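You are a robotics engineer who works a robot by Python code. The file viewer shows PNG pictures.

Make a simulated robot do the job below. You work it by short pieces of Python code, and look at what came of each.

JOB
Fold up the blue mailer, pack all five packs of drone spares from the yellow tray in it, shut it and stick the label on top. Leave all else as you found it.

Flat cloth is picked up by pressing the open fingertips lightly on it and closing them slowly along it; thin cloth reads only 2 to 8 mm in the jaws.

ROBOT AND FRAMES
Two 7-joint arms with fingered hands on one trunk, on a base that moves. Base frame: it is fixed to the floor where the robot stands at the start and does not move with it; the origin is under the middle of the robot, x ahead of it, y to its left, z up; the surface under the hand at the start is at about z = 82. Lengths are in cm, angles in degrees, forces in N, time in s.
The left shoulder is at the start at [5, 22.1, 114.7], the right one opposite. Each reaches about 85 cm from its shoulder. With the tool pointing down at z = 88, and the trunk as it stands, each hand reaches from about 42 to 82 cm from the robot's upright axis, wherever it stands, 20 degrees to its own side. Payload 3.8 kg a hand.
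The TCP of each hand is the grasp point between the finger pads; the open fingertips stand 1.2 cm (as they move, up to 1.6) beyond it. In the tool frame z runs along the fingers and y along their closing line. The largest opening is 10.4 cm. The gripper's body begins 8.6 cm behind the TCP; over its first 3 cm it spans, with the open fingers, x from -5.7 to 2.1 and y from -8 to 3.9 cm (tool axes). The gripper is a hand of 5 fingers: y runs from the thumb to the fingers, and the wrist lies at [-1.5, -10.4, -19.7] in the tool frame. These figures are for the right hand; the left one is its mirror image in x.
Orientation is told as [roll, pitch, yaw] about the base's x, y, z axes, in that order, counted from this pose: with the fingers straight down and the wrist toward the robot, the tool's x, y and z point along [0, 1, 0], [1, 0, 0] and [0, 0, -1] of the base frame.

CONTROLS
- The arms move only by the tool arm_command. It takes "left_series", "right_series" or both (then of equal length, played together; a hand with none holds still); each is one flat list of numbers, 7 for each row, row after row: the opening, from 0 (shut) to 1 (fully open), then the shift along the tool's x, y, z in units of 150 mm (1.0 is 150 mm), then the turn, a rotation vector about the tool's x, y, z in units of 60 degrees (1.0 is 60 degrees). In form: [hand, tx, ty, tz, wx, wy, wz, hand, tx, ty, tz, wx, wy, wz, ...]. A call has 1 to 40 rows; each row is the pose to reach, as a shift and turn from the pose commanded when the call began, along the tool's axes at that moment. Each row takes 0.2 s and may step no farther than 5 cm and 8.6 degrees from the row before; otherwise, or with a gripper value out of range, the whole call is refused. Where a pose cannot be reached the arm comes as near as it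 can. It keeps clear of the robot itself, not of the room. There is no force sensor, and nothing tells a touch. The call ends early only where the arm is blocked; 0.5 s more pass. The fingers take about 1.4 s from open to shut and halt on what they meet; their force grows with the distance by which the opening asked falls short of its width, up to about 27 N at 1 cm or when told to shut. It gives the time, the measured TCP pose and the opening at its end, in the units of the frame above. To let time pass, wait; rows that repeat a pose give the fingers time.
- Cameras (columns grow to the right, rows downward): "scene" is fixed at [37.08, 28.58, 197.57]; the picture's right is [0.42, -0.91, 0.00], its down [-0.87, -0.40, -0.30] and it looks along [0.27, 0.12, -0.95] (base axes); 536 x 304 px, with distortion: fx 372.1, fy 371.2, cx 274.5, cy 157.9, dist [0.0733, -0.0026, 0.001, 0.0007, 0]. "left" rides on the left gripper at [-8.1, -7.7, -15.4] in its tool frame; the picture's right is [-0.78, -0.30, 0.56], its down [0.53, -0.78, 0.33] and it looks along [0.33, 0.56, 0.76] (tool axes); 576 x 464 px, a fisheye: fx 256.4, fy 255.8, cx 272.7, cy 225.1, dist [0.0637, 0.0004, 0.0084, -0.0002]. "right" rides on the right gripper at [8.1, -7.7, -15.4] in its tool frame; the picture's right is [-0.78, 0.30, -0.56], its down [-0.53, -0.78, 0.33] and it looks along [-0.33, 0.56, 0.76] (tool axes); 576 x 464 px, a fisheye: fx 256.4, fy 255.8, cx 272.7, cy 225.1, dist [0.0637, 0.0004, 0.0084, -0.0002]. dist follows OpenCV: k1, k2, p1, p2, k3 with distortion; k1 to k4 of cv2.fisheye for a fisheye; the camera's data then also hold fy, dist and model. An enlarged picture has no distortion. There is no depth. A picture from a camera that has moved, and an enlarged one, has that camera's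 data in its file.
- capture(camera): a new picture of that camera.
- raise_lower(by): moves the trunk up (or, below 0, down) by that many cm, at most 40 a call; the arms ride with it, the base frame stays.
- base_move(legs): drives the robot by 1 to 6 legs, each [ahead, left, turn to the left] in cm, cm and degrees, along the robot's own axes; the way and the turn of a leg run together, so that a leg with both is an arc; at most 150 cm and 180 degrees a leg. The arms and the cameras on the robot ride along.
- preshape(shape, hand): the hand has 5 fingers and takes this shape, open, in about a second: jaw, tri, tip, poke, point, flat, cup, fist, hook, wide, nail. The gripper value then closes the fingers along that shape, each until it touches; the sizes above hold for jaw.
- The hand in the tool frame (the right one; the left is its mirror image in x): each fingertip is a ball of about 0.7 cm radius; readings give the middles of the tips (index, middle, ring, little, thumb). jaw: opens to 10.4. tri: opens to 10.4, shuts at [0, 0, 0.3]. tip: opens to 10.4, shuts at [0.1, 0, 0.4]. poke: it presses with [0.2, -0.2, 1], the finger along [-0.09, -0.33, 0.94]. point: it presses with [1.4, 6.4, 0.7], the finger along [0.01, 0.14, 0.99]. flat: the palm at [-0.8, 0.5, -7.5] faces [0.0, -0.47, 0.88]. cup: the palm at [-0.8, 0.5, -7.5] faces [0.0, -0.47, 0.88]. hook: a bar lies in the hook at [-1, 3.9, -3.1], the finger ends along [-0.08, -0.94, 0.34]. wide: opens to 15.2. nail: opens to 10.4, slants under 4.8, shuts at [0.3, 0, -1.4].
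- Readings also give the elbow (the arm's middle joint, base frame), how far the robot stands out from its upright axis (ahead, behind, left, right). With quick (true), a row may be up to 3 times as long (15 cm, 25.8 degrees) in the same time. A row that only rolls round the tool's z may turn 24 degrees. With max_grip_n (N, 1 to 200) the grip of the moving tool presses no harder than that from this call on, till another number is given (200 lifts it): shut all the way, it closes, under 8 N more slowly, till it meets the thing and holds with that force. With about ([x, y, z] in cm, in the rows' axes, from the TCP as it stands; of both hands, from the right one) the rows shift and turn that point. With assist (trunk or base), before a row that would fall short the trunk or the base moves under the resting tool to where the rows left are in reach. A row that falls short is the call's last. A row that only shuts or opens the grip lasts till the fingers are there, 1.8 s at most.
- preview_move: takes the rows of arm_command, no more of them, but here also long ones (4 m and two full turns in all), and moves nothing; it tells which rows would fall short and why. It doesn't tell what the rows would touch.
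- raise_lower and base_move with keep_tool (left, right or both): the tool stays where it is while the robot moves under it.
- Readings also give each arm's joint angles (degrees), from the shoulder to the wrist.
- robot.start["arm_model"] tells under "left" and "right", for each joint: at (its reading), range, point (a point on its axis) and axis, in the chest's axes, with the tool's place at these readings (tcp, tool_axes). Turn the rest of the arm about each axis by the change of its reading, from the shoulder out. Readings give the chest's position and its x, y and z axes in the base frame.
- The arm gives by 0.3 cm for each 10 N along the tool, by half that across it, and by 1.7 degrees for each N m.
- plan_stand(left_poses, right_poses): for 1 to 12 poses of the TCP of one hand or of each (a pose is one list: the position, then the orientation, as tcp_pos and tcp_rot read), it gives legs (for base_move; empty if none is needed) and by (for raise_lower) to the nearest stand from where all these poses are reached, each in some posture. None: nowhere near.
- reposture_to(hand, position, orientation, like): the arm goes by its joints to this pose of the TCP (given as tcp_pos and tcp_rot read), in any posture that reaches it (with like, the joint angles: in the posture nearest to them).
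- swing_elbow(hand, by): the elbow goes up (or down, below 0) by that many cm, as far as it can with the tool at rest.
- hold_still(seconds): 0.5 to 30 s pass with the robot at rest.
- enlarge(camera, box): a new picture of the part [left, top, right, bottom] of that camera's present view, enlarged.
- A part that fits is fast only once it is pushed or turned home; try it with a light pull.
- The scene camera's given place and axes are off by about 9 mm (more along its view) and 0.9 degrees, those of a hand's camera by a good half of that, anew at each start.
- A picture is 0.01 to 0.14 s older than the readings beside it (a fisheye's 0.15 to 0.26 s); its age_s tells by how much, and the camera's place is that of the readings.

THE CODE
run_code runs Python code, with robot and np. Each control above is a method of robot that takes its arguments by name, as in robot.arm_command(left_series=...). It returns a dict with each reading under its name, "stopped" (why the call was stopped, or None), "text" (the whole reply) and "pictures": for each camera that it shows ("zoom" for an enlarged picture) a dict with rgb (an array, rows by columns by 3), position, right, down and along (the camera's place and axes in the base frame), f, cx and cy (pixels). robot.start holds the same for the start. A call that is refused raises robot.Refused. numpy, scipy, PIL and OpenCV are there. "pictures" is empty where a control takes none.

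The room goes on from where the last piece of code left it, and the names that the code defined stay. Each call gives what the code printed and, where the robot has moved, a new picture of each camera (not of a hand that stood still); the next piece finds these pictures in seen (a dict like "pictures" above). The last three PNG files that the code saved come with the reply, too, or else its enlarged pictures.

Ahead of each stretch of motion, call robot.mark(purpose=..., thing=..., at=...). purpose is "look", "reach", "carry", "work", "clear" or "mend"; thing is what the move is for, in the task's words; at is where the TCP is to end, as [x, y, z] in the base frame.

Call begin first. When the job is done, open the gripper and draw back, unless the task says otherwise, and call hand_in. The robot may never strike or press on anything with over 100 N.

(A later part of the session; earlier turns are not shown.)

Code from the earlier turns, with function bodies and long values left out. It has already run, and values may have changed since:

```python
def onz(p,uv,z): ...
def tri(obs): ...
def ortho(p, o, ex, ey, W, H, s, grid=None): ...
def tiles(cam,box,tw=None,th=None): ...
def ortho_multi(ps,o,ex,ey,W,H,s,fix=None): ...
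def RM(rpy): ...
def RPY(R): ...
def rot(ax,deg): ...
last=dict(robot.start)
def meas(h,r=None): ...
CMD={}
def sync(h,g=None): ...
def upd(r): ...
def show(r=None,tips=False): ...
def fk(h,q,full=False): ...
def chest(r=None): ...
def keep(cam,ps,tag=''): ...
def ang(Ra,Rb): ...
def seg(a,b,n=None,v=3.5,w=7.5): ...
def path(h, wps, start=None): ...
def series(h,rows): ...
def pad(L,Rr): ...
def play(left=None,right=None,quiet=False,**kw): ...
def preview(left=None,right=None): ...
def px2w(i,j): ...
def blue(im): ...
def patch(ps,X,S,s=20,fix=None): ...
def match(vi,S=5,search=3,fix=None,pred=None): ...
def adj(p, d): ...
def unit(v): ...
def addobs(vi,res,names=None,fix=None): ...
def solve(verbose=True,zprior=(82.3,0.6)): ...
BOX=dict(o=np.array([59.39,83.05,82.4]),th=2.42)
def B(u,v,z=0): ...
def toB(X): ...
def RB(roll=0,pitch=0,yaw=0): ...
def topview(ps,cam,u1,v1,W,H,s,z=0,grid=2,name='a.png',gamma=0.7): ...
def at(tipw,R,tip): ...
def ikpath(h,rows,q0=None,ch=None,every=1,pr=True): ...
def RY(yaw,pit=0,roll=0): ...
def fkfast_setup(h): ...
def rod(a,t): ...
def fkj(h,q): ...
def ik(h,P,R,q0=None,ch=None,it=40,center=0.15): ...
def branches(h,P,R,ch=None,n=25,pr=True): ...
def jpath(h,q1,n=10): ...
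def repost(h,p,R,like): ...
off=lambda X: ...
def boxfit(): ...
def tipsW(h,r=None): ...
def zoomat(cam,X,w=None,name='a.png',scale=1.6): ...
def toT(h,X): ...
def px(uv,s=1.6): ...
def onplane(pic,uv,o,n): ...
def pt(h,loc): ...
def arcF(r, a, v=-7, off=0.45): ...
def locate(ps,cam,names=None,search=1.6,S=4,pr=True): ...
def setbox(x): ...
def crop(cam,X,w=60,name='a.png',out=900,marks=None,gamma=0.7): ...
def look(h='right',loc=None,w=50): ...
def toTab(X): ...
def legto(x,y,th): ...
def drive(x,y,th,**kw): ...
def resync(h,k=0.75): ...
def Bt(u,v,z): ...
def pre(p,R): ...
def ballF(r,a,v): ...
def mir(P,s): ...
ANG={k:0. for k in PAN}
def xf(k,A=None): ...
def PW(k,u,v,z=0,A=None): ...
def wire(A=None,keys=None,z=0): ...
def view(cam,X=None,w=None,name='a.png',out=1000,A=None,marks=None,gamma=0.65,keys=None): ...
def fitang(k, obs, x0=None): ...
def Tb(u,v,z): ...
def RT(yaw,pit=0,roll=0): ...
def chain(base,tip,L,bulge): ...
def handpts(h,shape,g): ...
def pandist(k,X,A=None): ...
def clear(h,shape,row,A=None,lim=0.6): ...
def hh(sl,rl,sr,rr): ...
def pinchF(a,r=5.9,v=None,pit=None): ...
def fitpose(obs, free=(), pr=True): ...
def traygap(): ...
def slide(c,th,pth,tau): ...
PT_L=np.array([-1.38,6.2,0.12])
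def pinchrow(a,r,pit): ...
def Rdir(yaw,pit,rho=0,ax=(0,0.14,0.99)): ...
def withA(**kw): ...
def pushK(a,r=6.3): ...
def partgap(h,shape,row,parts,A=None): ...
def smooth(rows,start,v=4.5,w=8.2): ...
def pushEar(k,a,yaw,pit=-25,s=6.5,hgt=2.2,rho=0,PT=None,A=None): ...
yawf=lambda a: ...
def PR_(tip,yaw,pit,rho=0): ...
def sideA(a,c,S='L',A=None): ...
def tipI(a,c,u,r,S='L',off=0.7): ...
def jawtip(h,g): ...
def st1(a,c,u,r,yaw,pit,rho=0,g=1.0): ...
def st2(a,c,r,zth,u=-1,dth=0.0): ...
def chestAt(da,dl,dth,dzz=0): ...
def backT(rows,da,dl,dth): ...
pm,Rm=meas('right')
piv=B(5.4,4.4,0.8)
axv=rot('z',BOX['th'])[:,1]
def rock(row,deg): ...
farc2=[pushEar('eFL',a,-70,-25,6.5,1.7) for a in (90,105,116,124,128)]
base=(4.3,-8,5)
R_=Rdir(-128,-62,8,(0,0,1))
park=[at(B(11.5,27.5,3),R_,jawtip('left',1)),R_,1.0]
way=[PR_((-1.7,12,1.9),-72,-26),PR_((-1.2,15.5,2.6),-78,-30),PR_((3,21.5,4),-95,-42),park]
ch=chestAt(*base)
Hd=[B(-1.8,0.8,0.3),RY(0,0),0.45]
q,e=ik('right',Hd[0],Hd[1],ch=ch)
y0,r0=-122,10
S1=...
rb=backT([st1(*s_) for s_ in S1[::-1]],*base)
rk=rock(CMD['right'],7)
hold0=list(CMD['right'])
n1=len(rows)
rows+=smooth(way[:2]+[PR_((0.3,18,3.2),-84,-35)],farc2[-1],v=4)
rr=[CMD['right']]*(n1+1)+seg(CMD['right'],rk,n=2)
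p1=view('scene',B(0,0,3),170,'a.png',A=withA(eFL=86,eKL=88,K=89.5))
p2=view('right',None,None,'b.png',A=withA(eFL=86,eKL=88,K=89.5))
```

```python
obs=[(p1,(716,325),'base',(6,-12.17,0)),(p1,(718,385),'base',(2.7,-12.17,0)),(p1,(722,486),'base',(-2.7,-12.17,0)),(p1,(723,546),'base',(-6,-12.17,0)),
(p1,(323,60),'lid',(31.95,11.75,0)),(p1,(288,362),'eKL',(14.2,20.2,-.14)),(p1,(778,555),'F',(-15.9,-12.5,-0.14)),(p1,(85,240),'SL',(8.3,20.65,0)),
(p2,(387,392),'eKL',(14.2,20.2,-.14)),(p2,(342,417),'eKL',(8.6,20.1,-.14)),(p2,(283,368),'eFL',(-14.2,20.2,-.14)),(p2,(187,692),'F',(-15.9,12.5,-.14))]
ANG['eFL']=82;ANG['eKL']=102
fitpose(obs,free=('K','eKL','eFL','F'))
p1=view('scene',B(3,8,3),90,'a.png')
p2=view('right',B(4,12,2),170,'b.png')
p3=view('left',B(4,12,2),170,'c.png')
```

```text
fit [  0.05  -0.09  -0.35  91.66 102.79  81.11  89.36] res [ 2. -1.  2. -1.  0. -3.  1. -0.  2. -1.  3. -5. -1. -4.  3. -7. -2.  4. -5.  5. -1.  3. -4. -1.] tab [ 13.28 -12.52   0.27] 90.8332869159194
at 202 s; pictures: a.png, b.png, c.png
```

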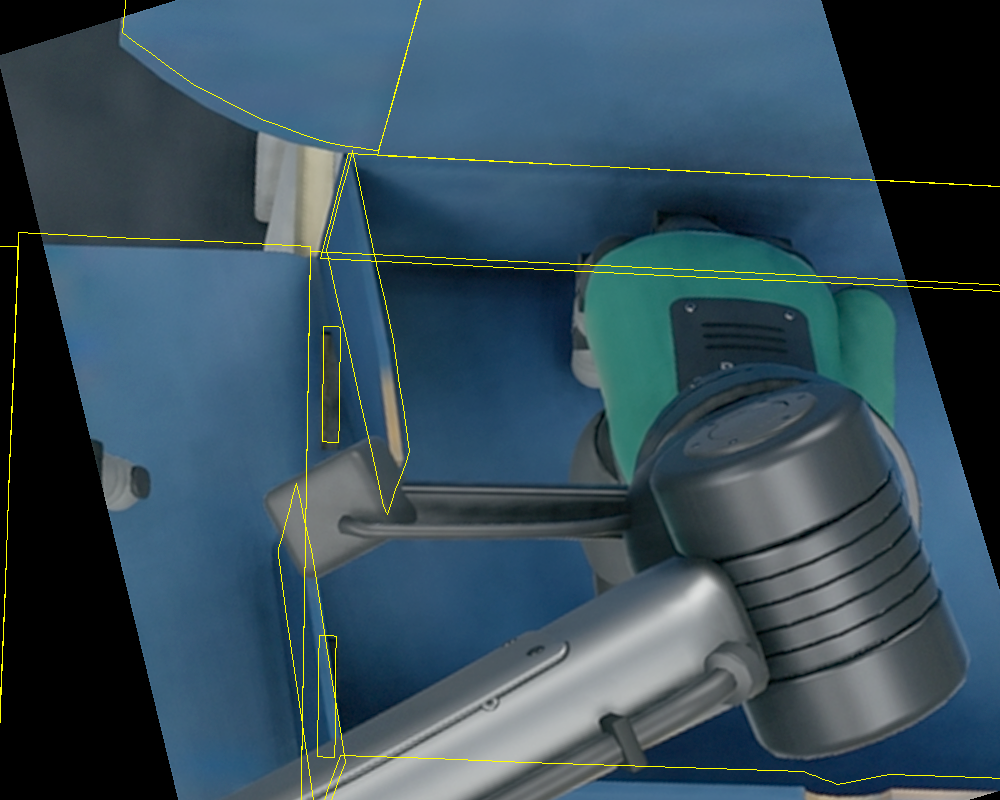

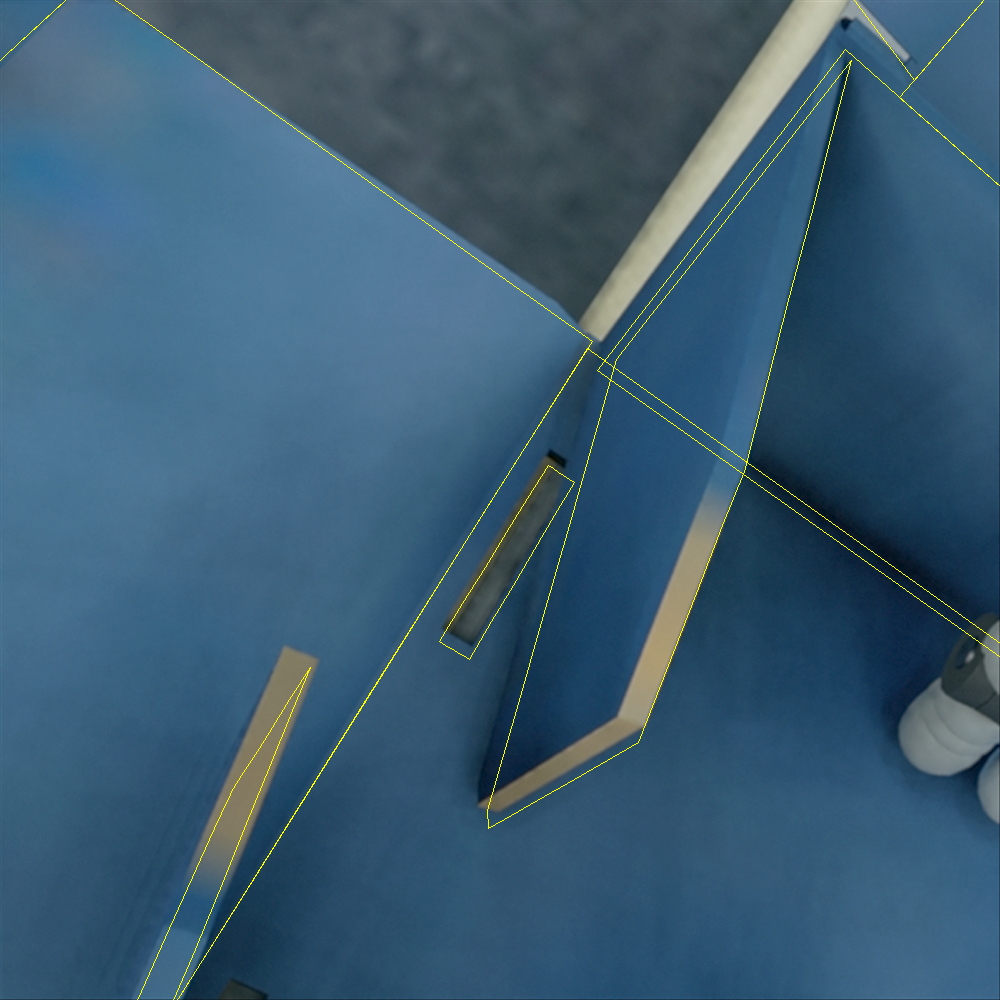

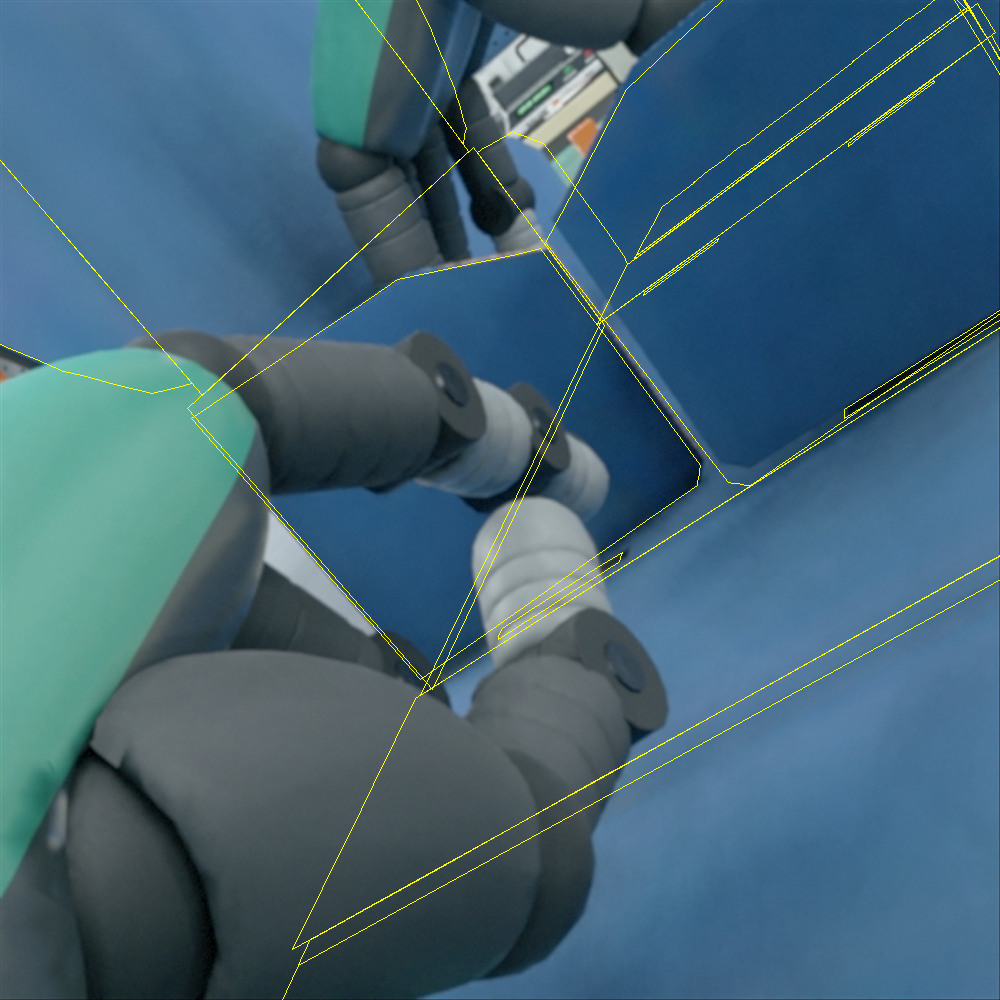

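```python
rk2=rock(hold0,12); rk2[0]=rk2[0]+[0,0,0.25]
robot.mark(purpose='mend',thing='back ear of the blue mailer',at=[float(x) for x in rk2[0]])
r=play(right=seg(CMD['right'],rk2,n=1))
p1=view('scene',B(0,0,3),170,'a.png')
p2=view('right',B(4,12,2),170,'b.png')
```

```text
t 203.6 stopped None
left [28.69 67.31 82.02] [  0.1 -34.7  16.4] w 0.02 point err [-0.12  0.22 -0.07] 0.4 q [40, 26, -84, 120, -37, -96, 86]
right [47.11 70.23 84.31] [-1.  10.7 98. ] w 7.5 jaw err [0.1  0.   0.45] 1.4 q [83, 4, -72, 39, 90, -73, -60]
at 204 s; pictures: scene, right, a.png, b.png
```

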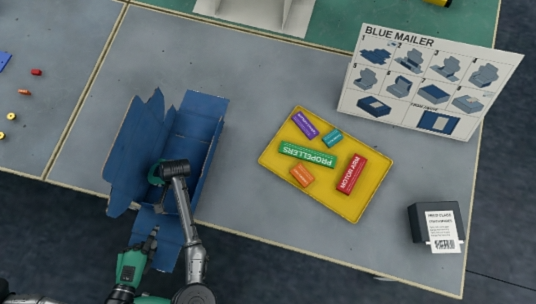

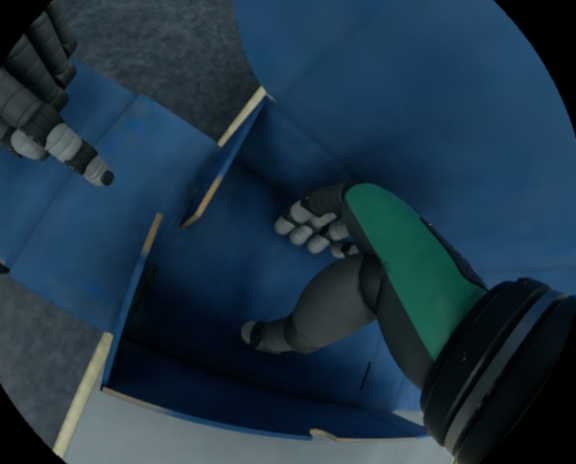

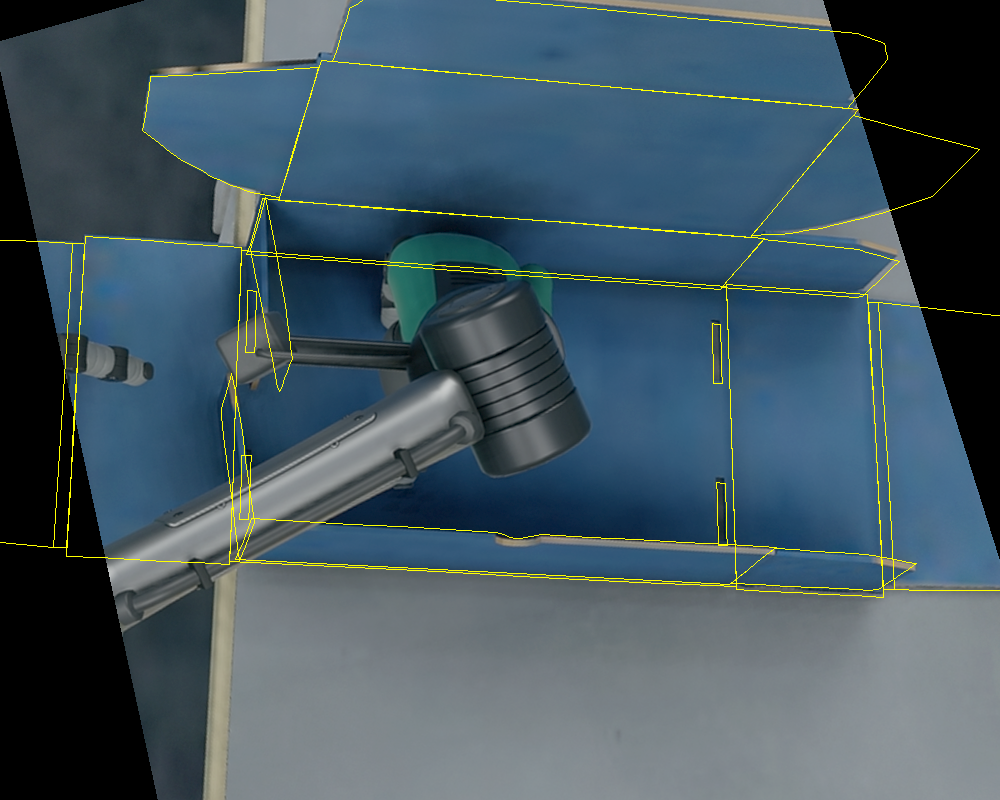

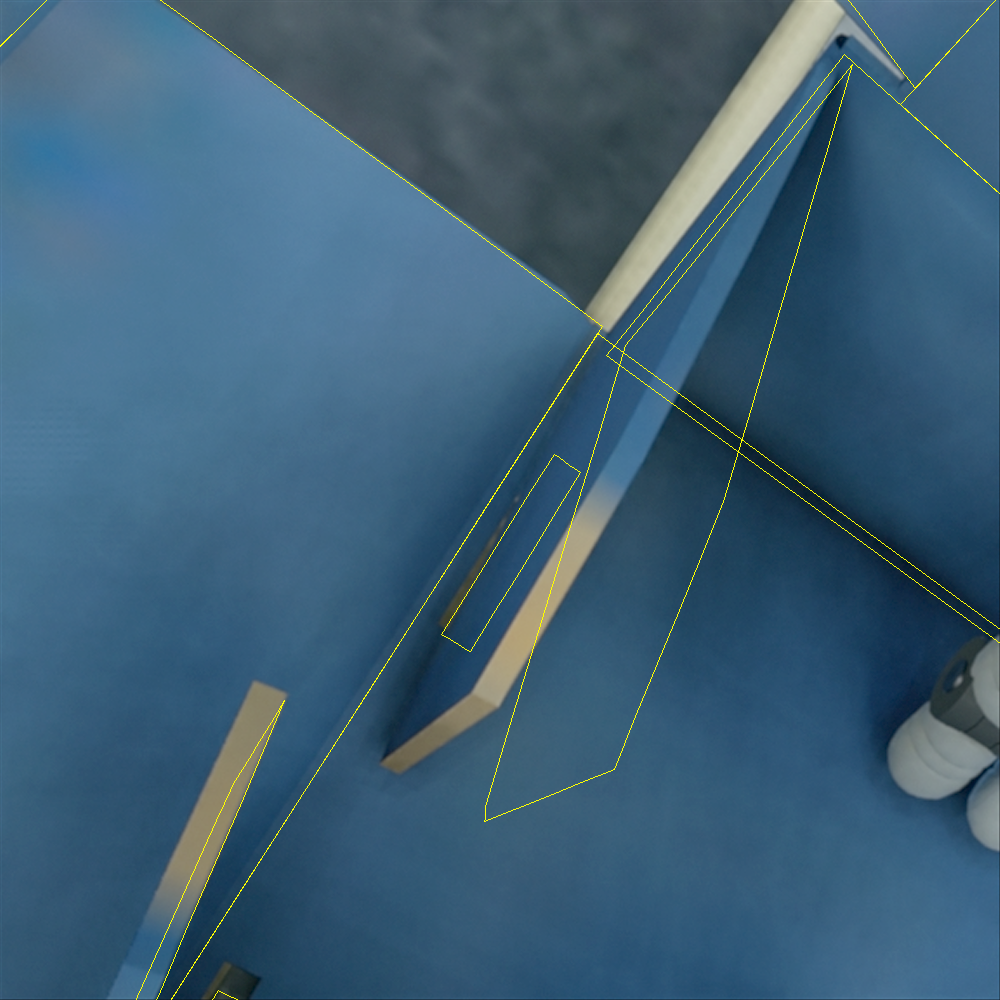

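```python
ANG['eKL']=fitang('eKL',[(p2,(484,699),(14.2,20.2,-.14)),(p2,(391,768),(8.6,20.1,-.14))],x0=93); ANG['K']=92
base=(4.3,-8,5)
Hup=[B(-1.6,0.9,2.6),RY(0,0),0.45]; Hpre=backT([Hup],*base)[0]; print(np.round(toB(Hpre[0]),1),RPY(Hpre[1]),clear('right','jaw',Hpre,None,0.9))
R_=Rdir(-128,-64,8,(0,0,1)); park=[at(B(11.8,27.5,2.5),R_,jawtip('left',1)),R_,1.0]; Ppre=backT([park],*base)[0]
rows=smooth([PR_((6,24,5),-105,-47),Ppre],CMD['left'],v=4)
for r_ in rows: print(np.round(toB(r_[0]+r_[1]@PT_L),1),clear('left','point',r_,None,1.0))
rr=seg(CMD['right'],Hpre,n=3)
r=preview(rows,rr)
```

```text
eKL [93.26] res [-5. 14. -7.  9.]
[1.1 4.9 2.6] [ 0.    0.   95.39] 
[ 2.  20.   3.8] 
[ 4.  21.9  4.4] 
[ 6. 24.  5.] 
[ 7.8 25.4  4.6] 
[ 9.6 26.9  4.2] 
[11.5 28.4  3.8] 
[13.6 29.9  3.3] 
[15.6 31.5  2.7] 
every row is in reach
left fingertips at the last pose, as now bent (base frame): [[18.2, 80.1, 85.1], [13.2, 87.3, 81.7], [13.6, 88.8, 82.1], [14.0, 90.0, 82.3], [15.1, 82.2, 83.5]]
right fingertips at the last pose, as now bent (base frame): [[46.0, 74.9, 85.3], [47.7, 75.1, 85.3], [49.4, 75.2, 85.7], [50.8, 75.3, 87.0], [47.4, 66.2, 85.2]]
at 204 s; pictures: scene
```

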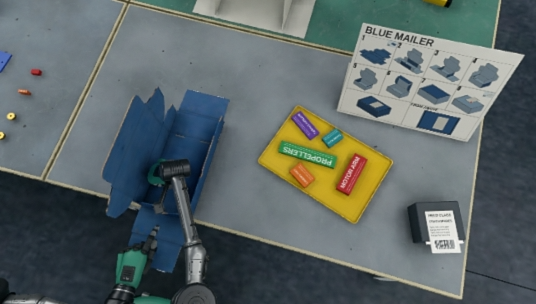

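```python
robot.mark(purpose='reach',thing='near side wall of the blue mailer',at=[float(x) for x in park[0]])
r=play(rows,rr,quiet=True)
r=upd(robot.preshape(shape='jaw',hand='left')); CMD['left'][2]=1.0
x0,y0_,t0=last['robot x, y, heading']; o2=np.array([x0,y0_,0])+rot('z',t0)@[base[0],base[1],0]
drive(o2[0],o2[1],t0+base[2])
print(np.round(toB(meas('right')[0]),2),np.round(toB(tipsW('left')),1))
p1=view('scene',B(0,0,3),170,'a.png')
p2=view('right',None,None,'b.png')
p3=view('left',None,None,'c.png')
```

```text
robot [-8.15, 51.88, 14.8]
t 208.4 stopped None
left [20.61 78.67 79.67] [ 15.4 -63.  -45.2] w 9.75 jaw err [ 0.2   0.32 -0.1 ] 0.3 q [43, 78, -104, 109, -127, -65, 164]
right [51.37 68.52 85.69] [ -0.3  -1.1 100.5] w 4.66 jaw err [0.1  0.45 0.74] 1.2 q [79, 11, -68, 47, 96, -69, -60]
[-1.73  0.91  3.34] [[11.  28.   2.4]
 [12.3 26.9  2.5]
 [13.5 25.9  2.9]
 [15.9 26.3  3.3]
 [15.9 30.8 -8. ]]
at 212 s; pictures: scene, right, left, a.png, b.png, c.png
```

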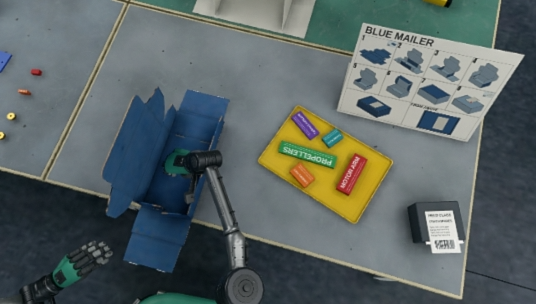

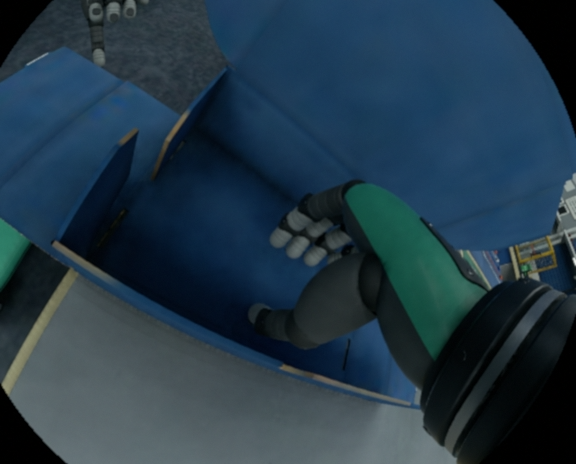

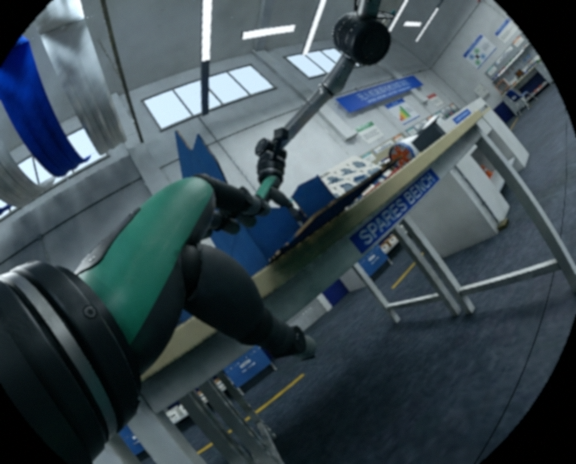

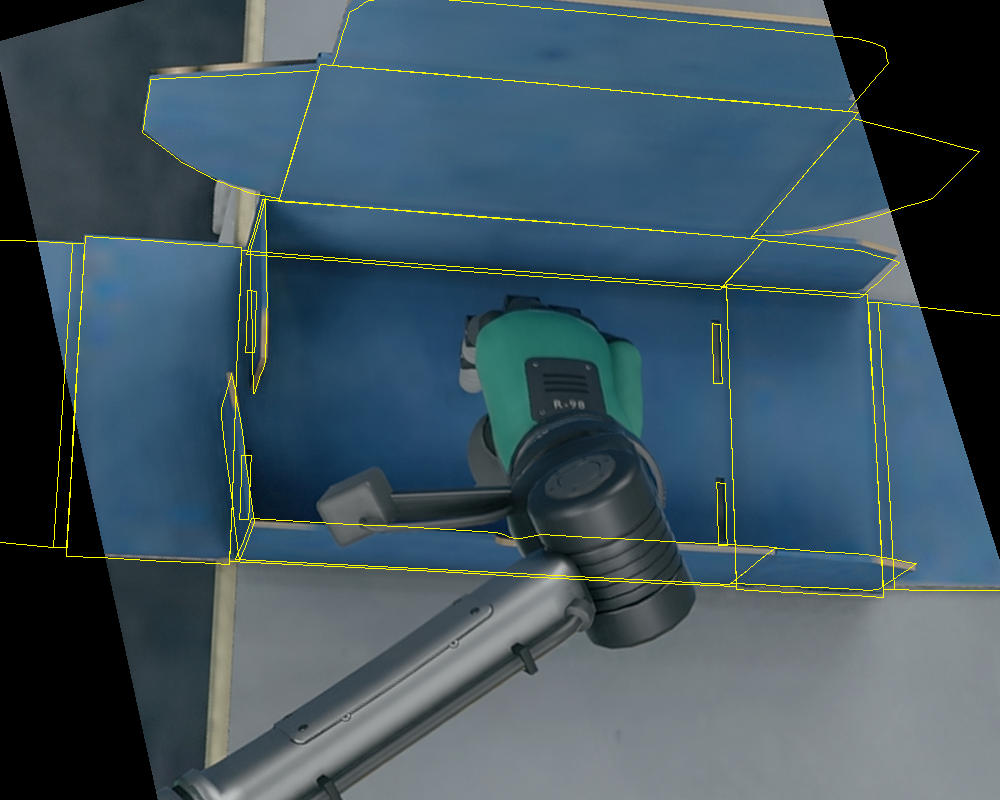

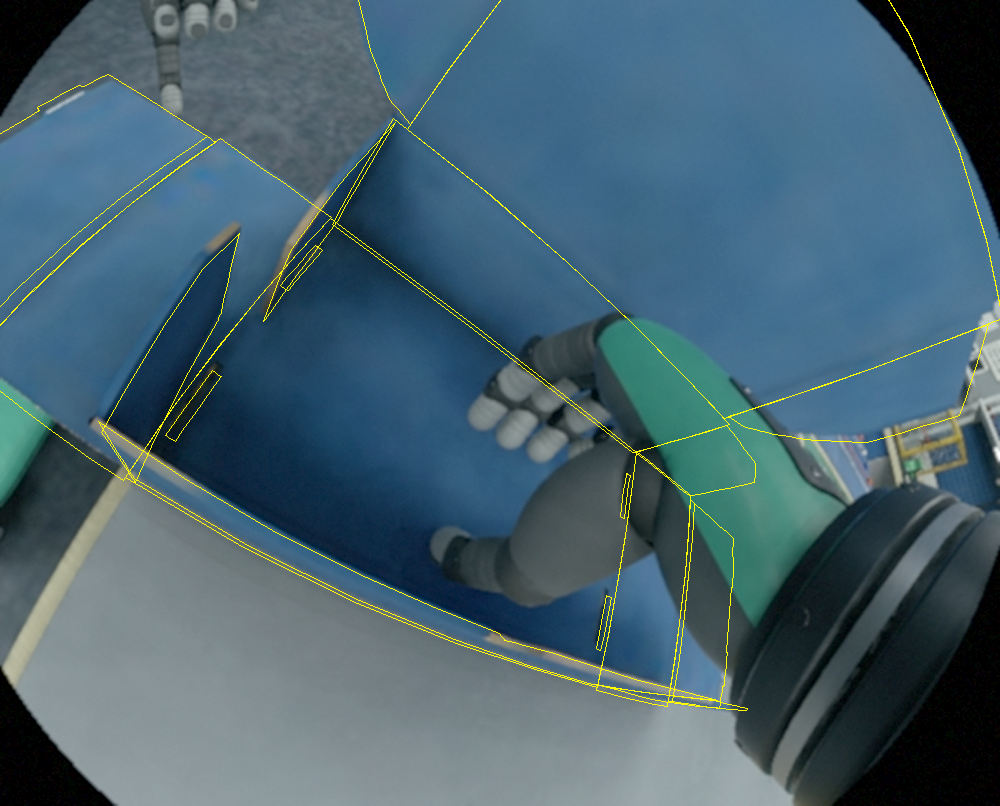

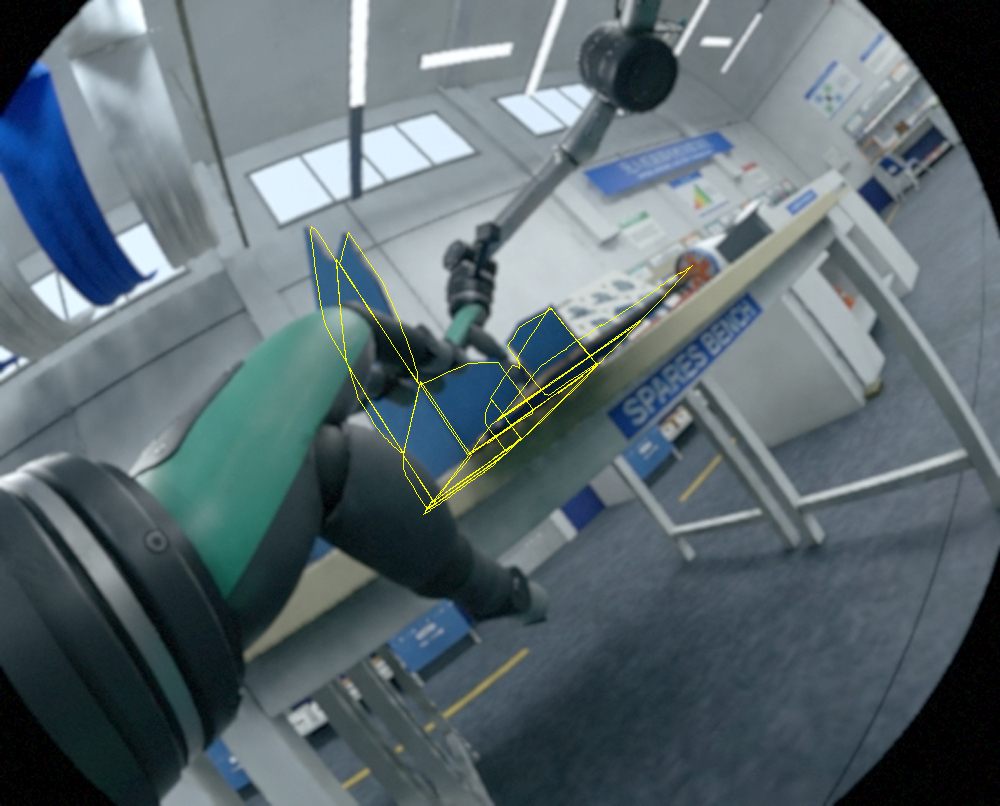

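```python
resync('right',0.9); resync('left',0.8); ANG['K']=90.9; ANG['SL']=-2
AE=withA(eFL=88,eKL=90)
def JL(tip,yaw,pit,rho=0,g=1.0,h='left'):
    R_=Rdir(yaw,pit,rho,(0,0,1)); return [at(B(*tip),R_,jawtip(h,g)),R_,g]
und=[JL((11.3,27.4,-3),-125,-72,6),JL((9,27.2,-4.4),-123,-76,6),JL((5,26.8,-4.3),-122,-77,8),JL((2.6,26.5,-3.4),-122,-77,10)]
rows0=smooth(und,CMD['left'],v=3.2)
for r_ in rows0: print(np.round(toB(r_[0]+r_[1]@jawtip('left',1)),1),clear('left','jaw',r_,withA(SL=-3),0.8))
y0,r0=-122,10
S1=[(6,5,2.2,5.3,y0,-77,r0),(20,12,1.8,5.2,y0+2,-78,r0),(35,16,1.2,5.2,y0+(-90-y0)*.25,-78,r0*.9),(50,20,0.5,5.2,y0+(-90-y0)*.5,-78,r0*.7),(65,24,-0.2,5.2,y0+(-90-y0)*.75,-78,r0*.4),(78,28,-0.6,5.2,-92,-77,r0*.1)]
k1=[st1(*s_) for s_ in S1]
S2=((88,32,5.2,2.8),(90,50,5.2,3.5),(90,70,5.2,4),(90,90,5.2,4),(90,110,5.2,4),(90,130,5.2,3.7),(90,150,5.2,3.3),(90,165,5.2,3),(90,180,5.2,2.8))
k2=[st2(*s_) for s_ in S2]
Hd=[B(-1.6,0.9,0.35),RY(0,0),0.45]
for s_,r_ in zip(S1+list(S2),k1+k2):
    print(s_[:2],np.round(toB(r_[0]+r_[1]@jawtip('left',r_[2])),1),'g%.2f'%r_[2],clear('left','jaw',r_,sideA(*s_[:2]),-0.0))
r=preview(rows0+smooth(k1+k2,rows0[-1],v=3),seg(CMD['right'],Hd,n=3))
```

```text
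[11.4 27.4 -0.3] 
[11.3 27.4 -3. ] 
[ 9.  27.2 -4.4] 
[ 7.  27.  -4.3] 
[ 5.  26.8 -4.3] 
[ 2.6 26.5 -3.4] IL:lit2 0.6 IL:lit3 0.5 IL:litT 0.7 IL:mid1 0.3 IL:mid2 0.2 IL:mid3 0.4 IL:ring1 0.4 IL:ring2 0.4 IL:ring3 0.4
(6, 5) [ 2.2 26.6  1. ] g1.00 IL:idx2 -0.3 IL:idx3 -0.3 IL:lit2 -0.7 IL:lit3 -0.8 IL:litT -0.6 IL:mid1 -0.1 IL:mid2 -0.9 IL:mid3 -0.9 IL:midT -0.3 IL:ring1 -0.5 IL:ring2 -0.9 IL:ring3 -0.9 IL:ringT -0.8
(20, 12) [ 1.8 25.6  4.9] g1.00 IL:lit2 -0.3 IL:lit3 -0.7 IL:litT -0.7 IL:mid2 -0.3 IL:mid3 -0.4 IL:midT -0.4 IL:ring2 -0.6 IL:ring3 -0.8 IL:ringT -0.7
(35, 16) [ 1.2 23.6  8.3] g1.00 IL:litT -0.4 IL:mid3 -0.1 IL:midT -0.4 IL:ring3 -0.5 IL:ringT -0.8
(50, 20) [ 0.5 20.7 11. ] g1.00 IL:midT -0.3 IL:ringT -0.5
(65, 24) [-0.2 17.2 12.7] g1.00 IL:midT -0.2 IL:ringT -0.0
(78, 28) [-0.6 13.8 13.4] g1.00 IL:midT -0.1
(88, 32) [-0.8 11.  13.2] g0.92 IL:midT -0.0
(90, 50) [-0.8  9.1 12.2] g0.83 IL:midT -0.0
(90, 70) [-0.8  7.8 10.8] g0.73 IL:midT -0.0
(90, 90) [-0.8  7.2  9. ] g0.66 
(90, 110) [-0.8  7.1  7. ] g0.56 IL:idxT -0.0 IL:midT -0.0
(90, 130) [-0.8  7.7  5.2] g0.45 IL:idxT -0.0 IL:midT -0.0
(90, 150) [-0.7  8.9  3.8] g0.32 IL:idxT -0.0
(90, 165) [-0.8 10.   2.9] g0.20 IL:idxT -0.0
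(90, 180) [-0.8 11.4  2.5] g0.08 SL:thT -0.0 IL:idxT -0.0
every row is in reach
left fingertips at the last pose, as now bent (base frame): [[45.8, 67.7, 84.6], [45.4, 69.4, 84.5], [45.2, 71.0, 84.8], [44.9, 72.5, 86.8], [34.1, 66.1, 85.6]]
right fingertips at the last pose, as now bent (base frame): [[50.3, 71.4, 82.3], [52.0, 71.7, 82.3], [53.6, 72.1, 82.7], [55.0, 72.6, 83.9], [52.0, 65.5, 82.4]]
at 214 s; pictures: scene
```

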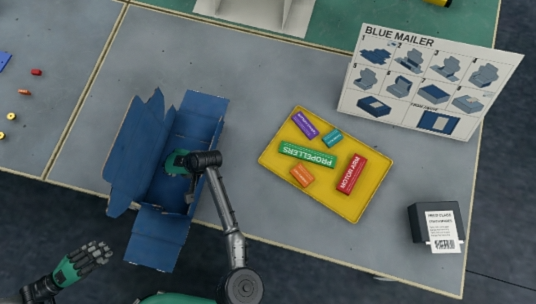

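```python
rows=rows0+smooth(k1[:5],rows0[-1],v=3)
robot.mark(purpose='work',thing='near side wall of the blue mailer',at=[float(x) for x in k2[-1][0]])
r=play(rows,seg(CMD['right'],Hd,n=3))
A_=sideA(65,24)
p1=view('scene',B(0,3,3),170,'a.png',A=A_)
p2=view('right',None,None,'b.png',A=A_)
p3=view('left',None,None,'c.png',A=A_)
```

```text
t 218.0 stopped None
left [32.84 67.29 89.34] [ 18.9 -78.  -16.5] w 9.71 jaw err [-0.67  0.11 -0.1 ] 0.8 q [34, 46, -86, 116, -93, -74, 112]
right [51.63 68.77 83.81] [ -0.7  -0.2 100.5] w 4.61 jaw err [0.28 0.13 1.11] 0.7 q [78, 9, -68, 43, 95, -68, -63]
at 222 s; pictures: scene, right, left, a.png, b.png, c.png
```

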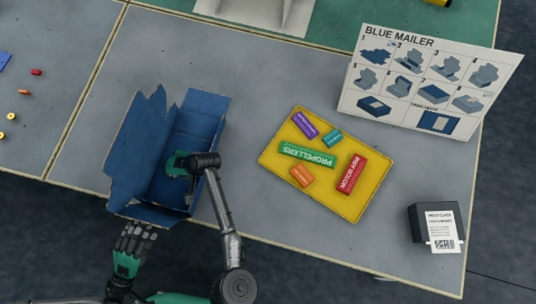

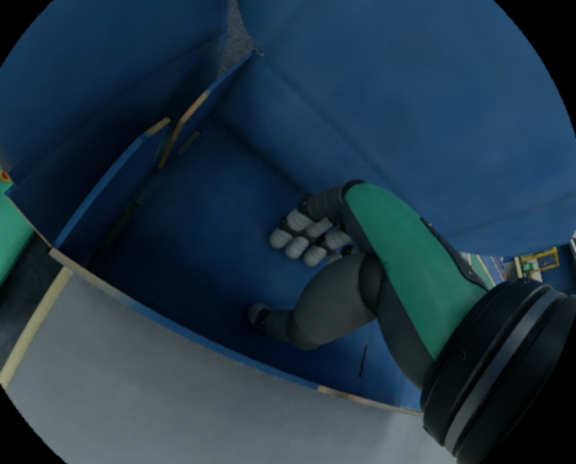

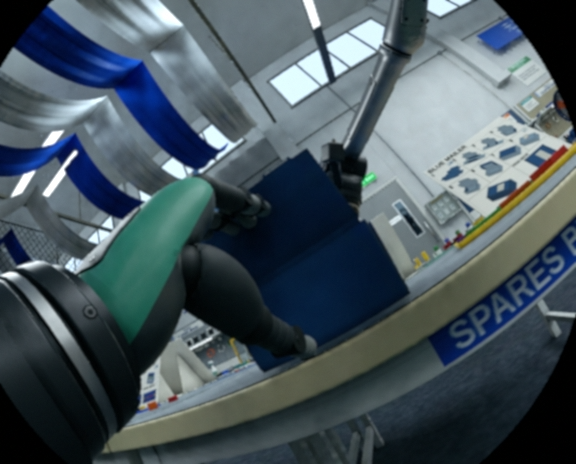

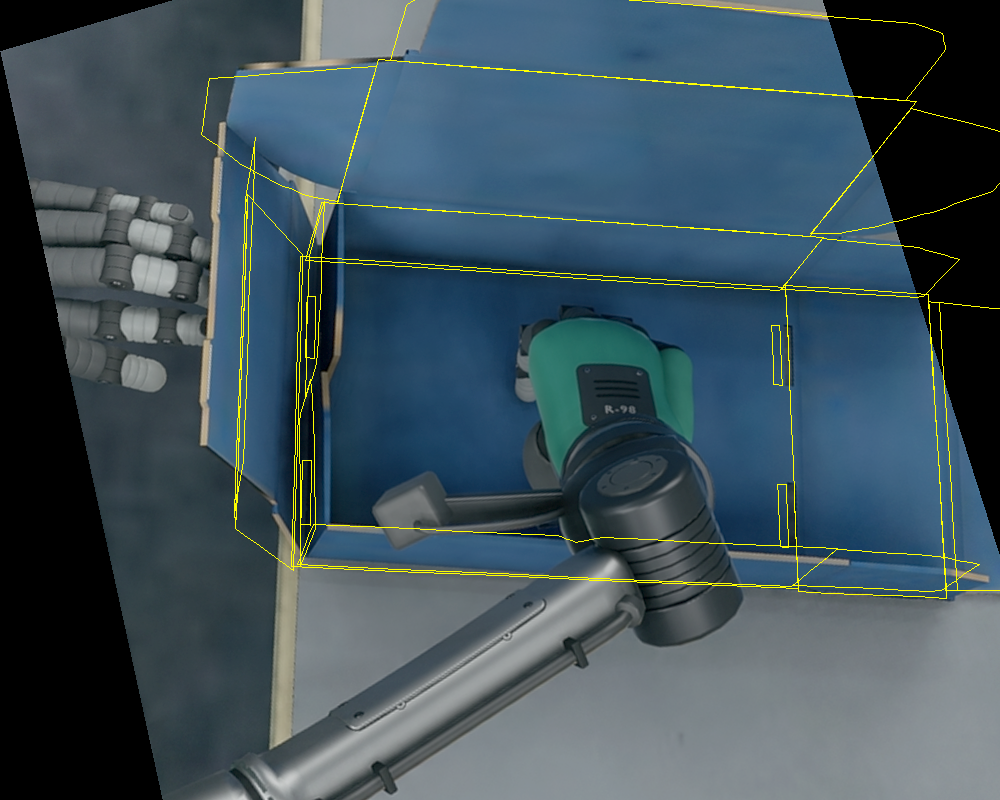

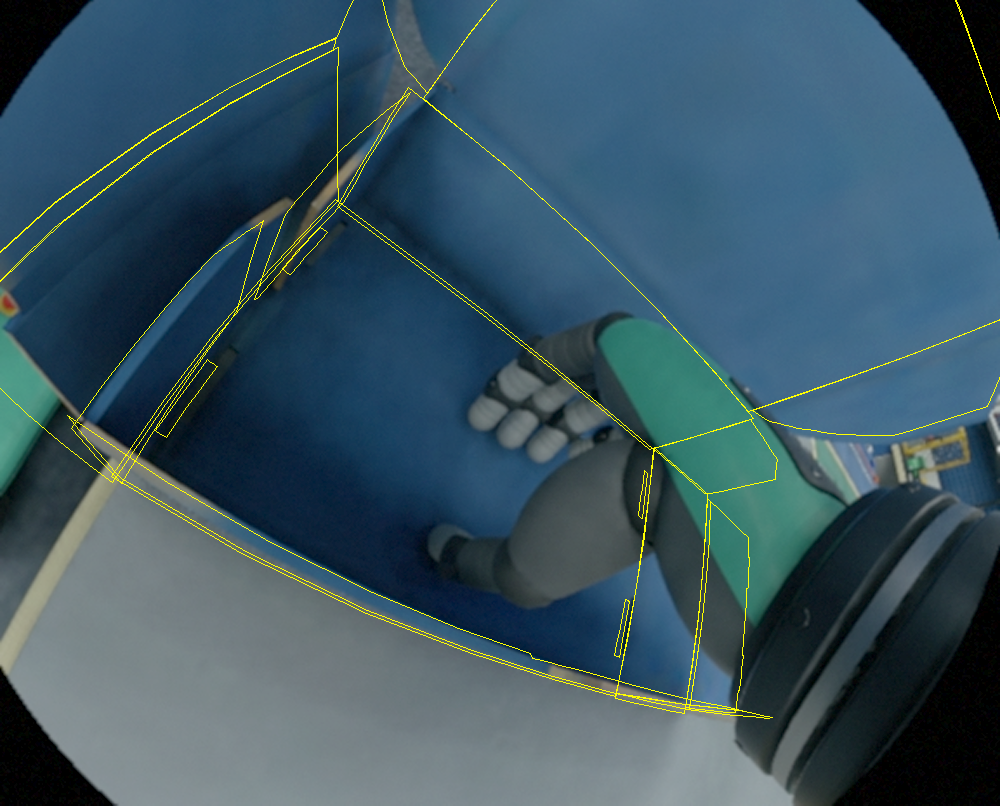

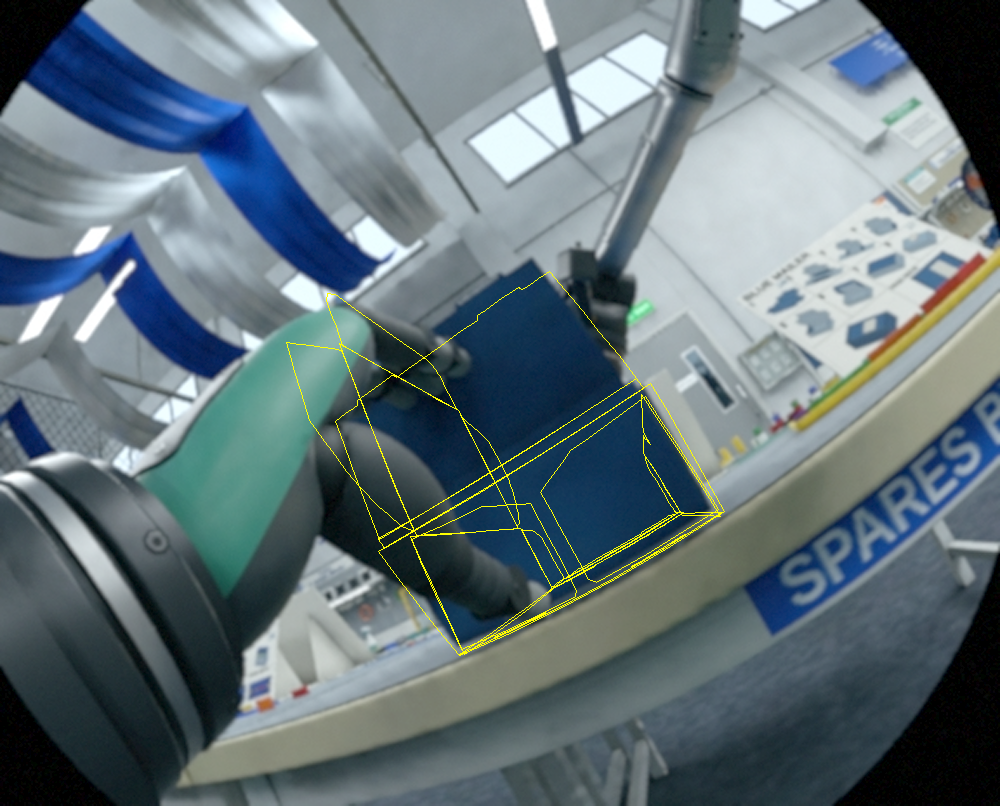

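```python
p1=view('scene',B(0,13,6),90,'a.png',keys=[])
p2=view('right',B(-3,14,5),260,'b.png',keys=[])
p3=view('left',B(-5,15,7),200,'c.png',keys=[])
print(np.round(toB(tipsW('left')),1)); print(np.round(toB(tipsW('right')),1)); print(last['left_fingertips'])
```

```text
[[-0.8 18.  12.7]
 [ 0.9 17.8 12.6]
 [ 2.6 17.9 12.9]
 [ 4.3 19.4 13.1]
 [ 0.9 20.3  1.2]]
[[ 1.5  1.1  1. ]
 [ 1.6 -0.5  1.1]
 [ 1.6 -2.2  1.5]
 [ 1.8 -3.5  2.7]
 [-4.6  0.3  1.1]]
[[-0.57, 5.92, 0.32], [1.11, 5.69, 0.39], [2.78, 5.86, -0.01], [4.28, 5.63, -1.77], [-0.08, -5.88, 0.12]]
at 226 s; pictures: a.png, b.png, c.png
```

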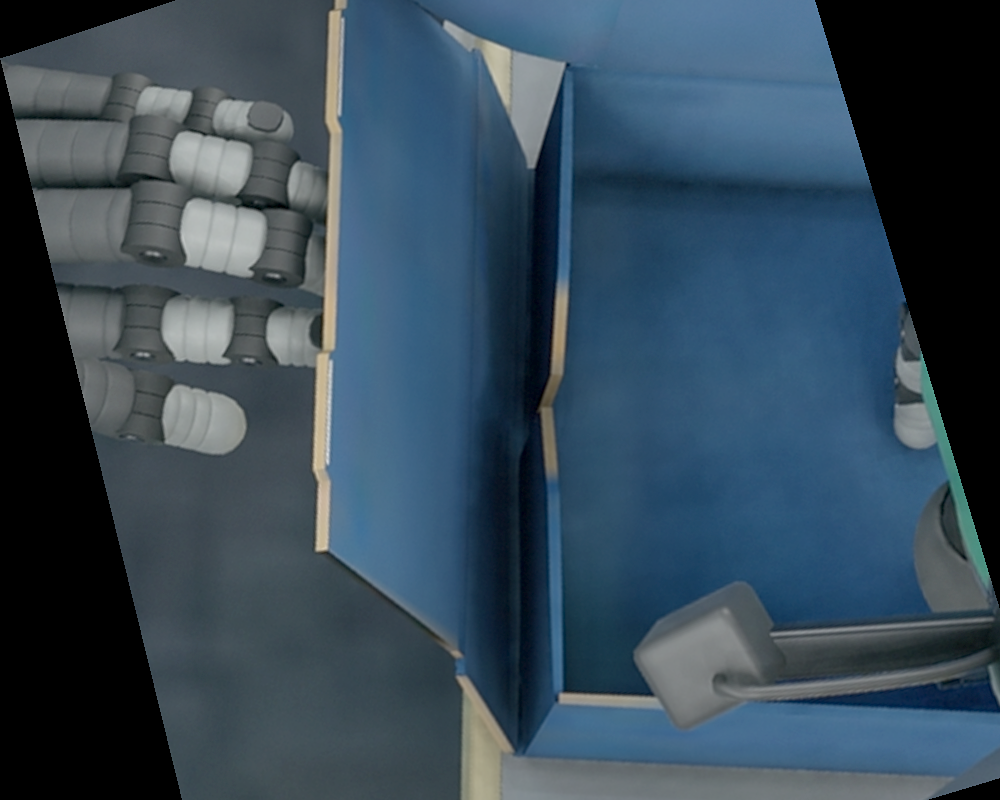

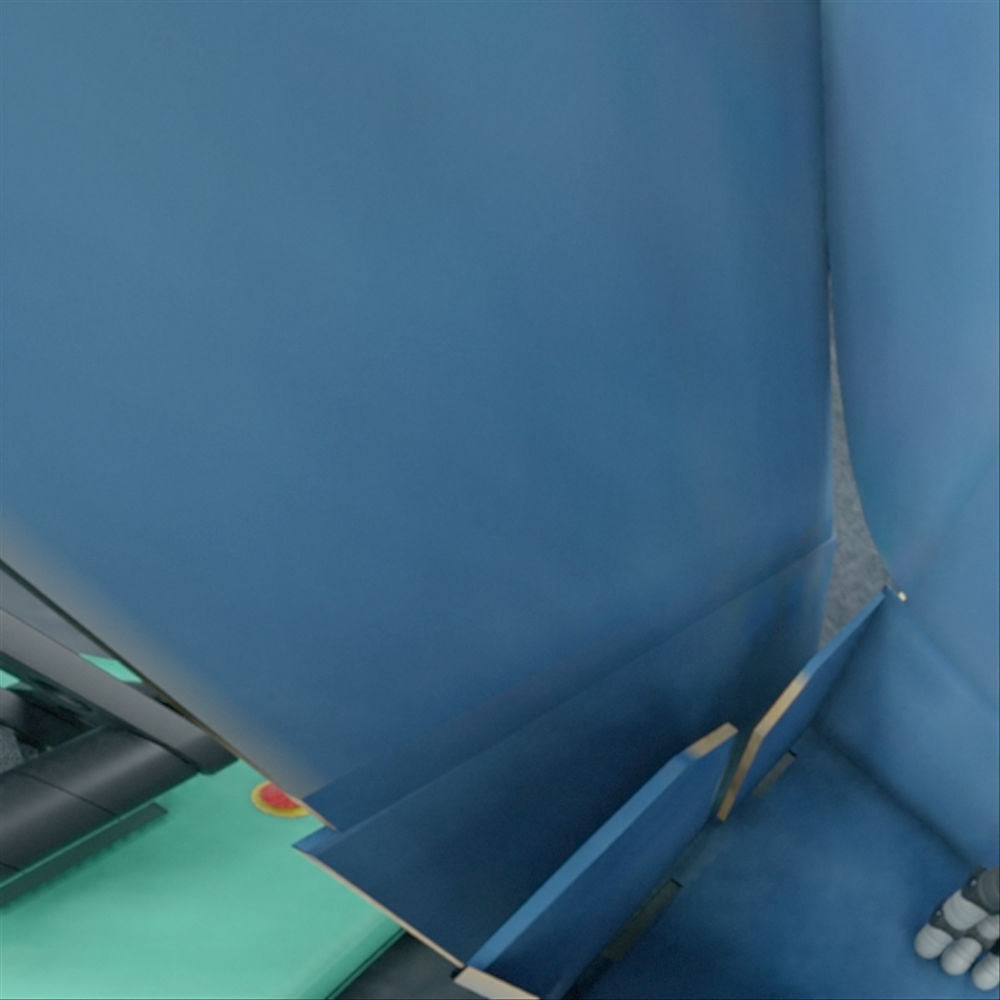

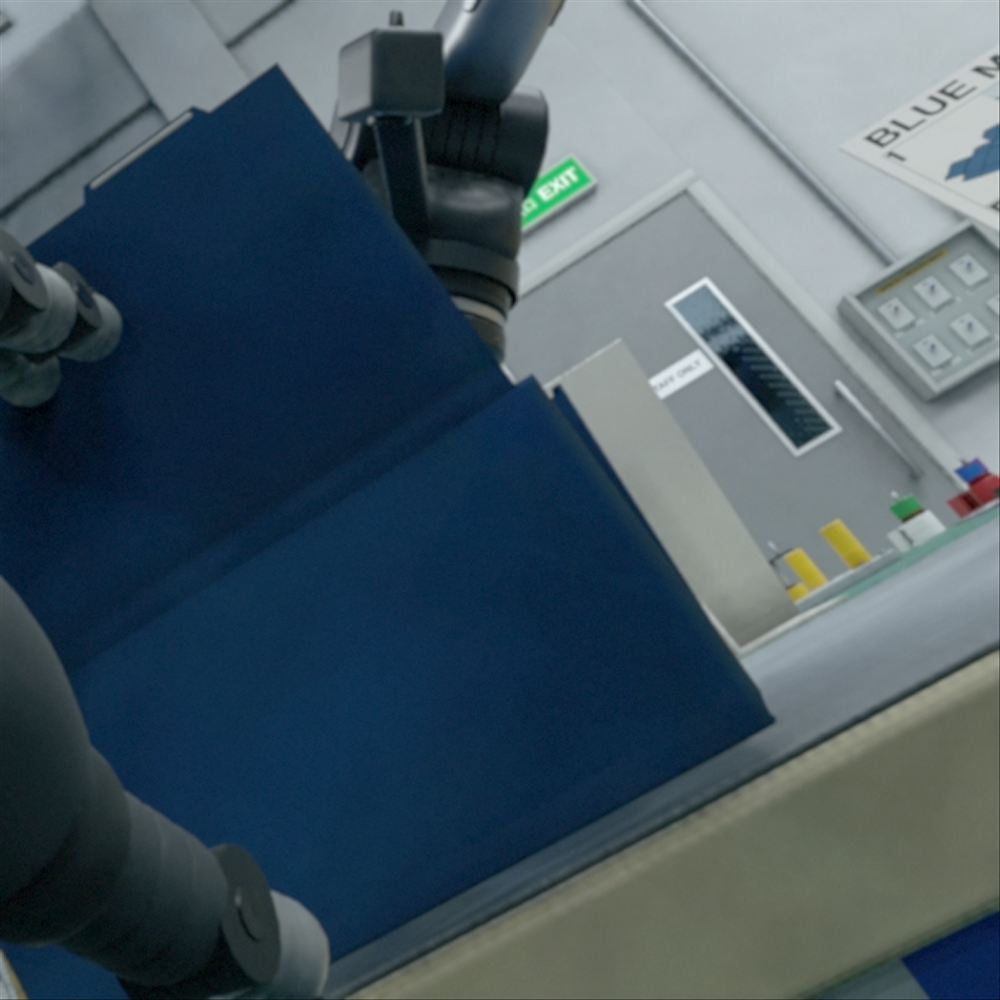

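```python
obs=[(p1,(322,549),'IL',(-7.58,28.85,-.14)),(p1,(458,657),'IL',(-7.88,21.25,-.1)),(p1,(462,680),'SL',(-8.3,20.65,-.14)),(p1,(512,750),'SL',(-8.3,12.8,-.14)),(p1,(560,698),'F',(-15.9,12.5,-.14)),(p1,(568,65),'K',(15.95,12.5,-.1)),(p1,(477,47),'SL',(8.3,20.65,0)),
(p2,(293,848),'SL',(-8.3,20.65,0)),(p2,(300,800),'IL',(-7.88,21.25,0)),(p2,(835,538),'IL',(7.88,21.25,0)),(p2,(795,755),'base',(6,11.95,0)),(p2,(682,884),'base',(-2.7,11.95,0)),
(p3,(277,65),'IL',(-7.58,28.85,-.28)),(p3,(532,376),'SL',(-8.3,20.65,-.28)),(p3,(775,720),'SL',(-8.3,12.8,-.28))]
ANG.update(SL=72,PL=0,IL=0,eFL=88)
fitpose(obs,free=('SL','IL'))
q1=view('scene',B(7,17,12),90,'a.png')
q2=view('right',B(8,16,12),130,'b.png',keys=[])
q3=view('left',B(8,17,13),130,'c.png',keys=[])
```

```text
fit [  0.17  -0.79  -1.94  74.72 -11.55] res [ -3.  -3. -11.  -7. -12.  -6.  -5.   8. -13. -23.  -1.  -1.   2.   3.   5.  13.  -5.  12.  -5.  -7.  -0.   8.  -5.   9.   4.  21.  12.  24.  17.  26.] tab [ 14.07 -12.34   0.27] 88.89257878112281
at 231 s; pictures: a.png, b.png, c.png
```

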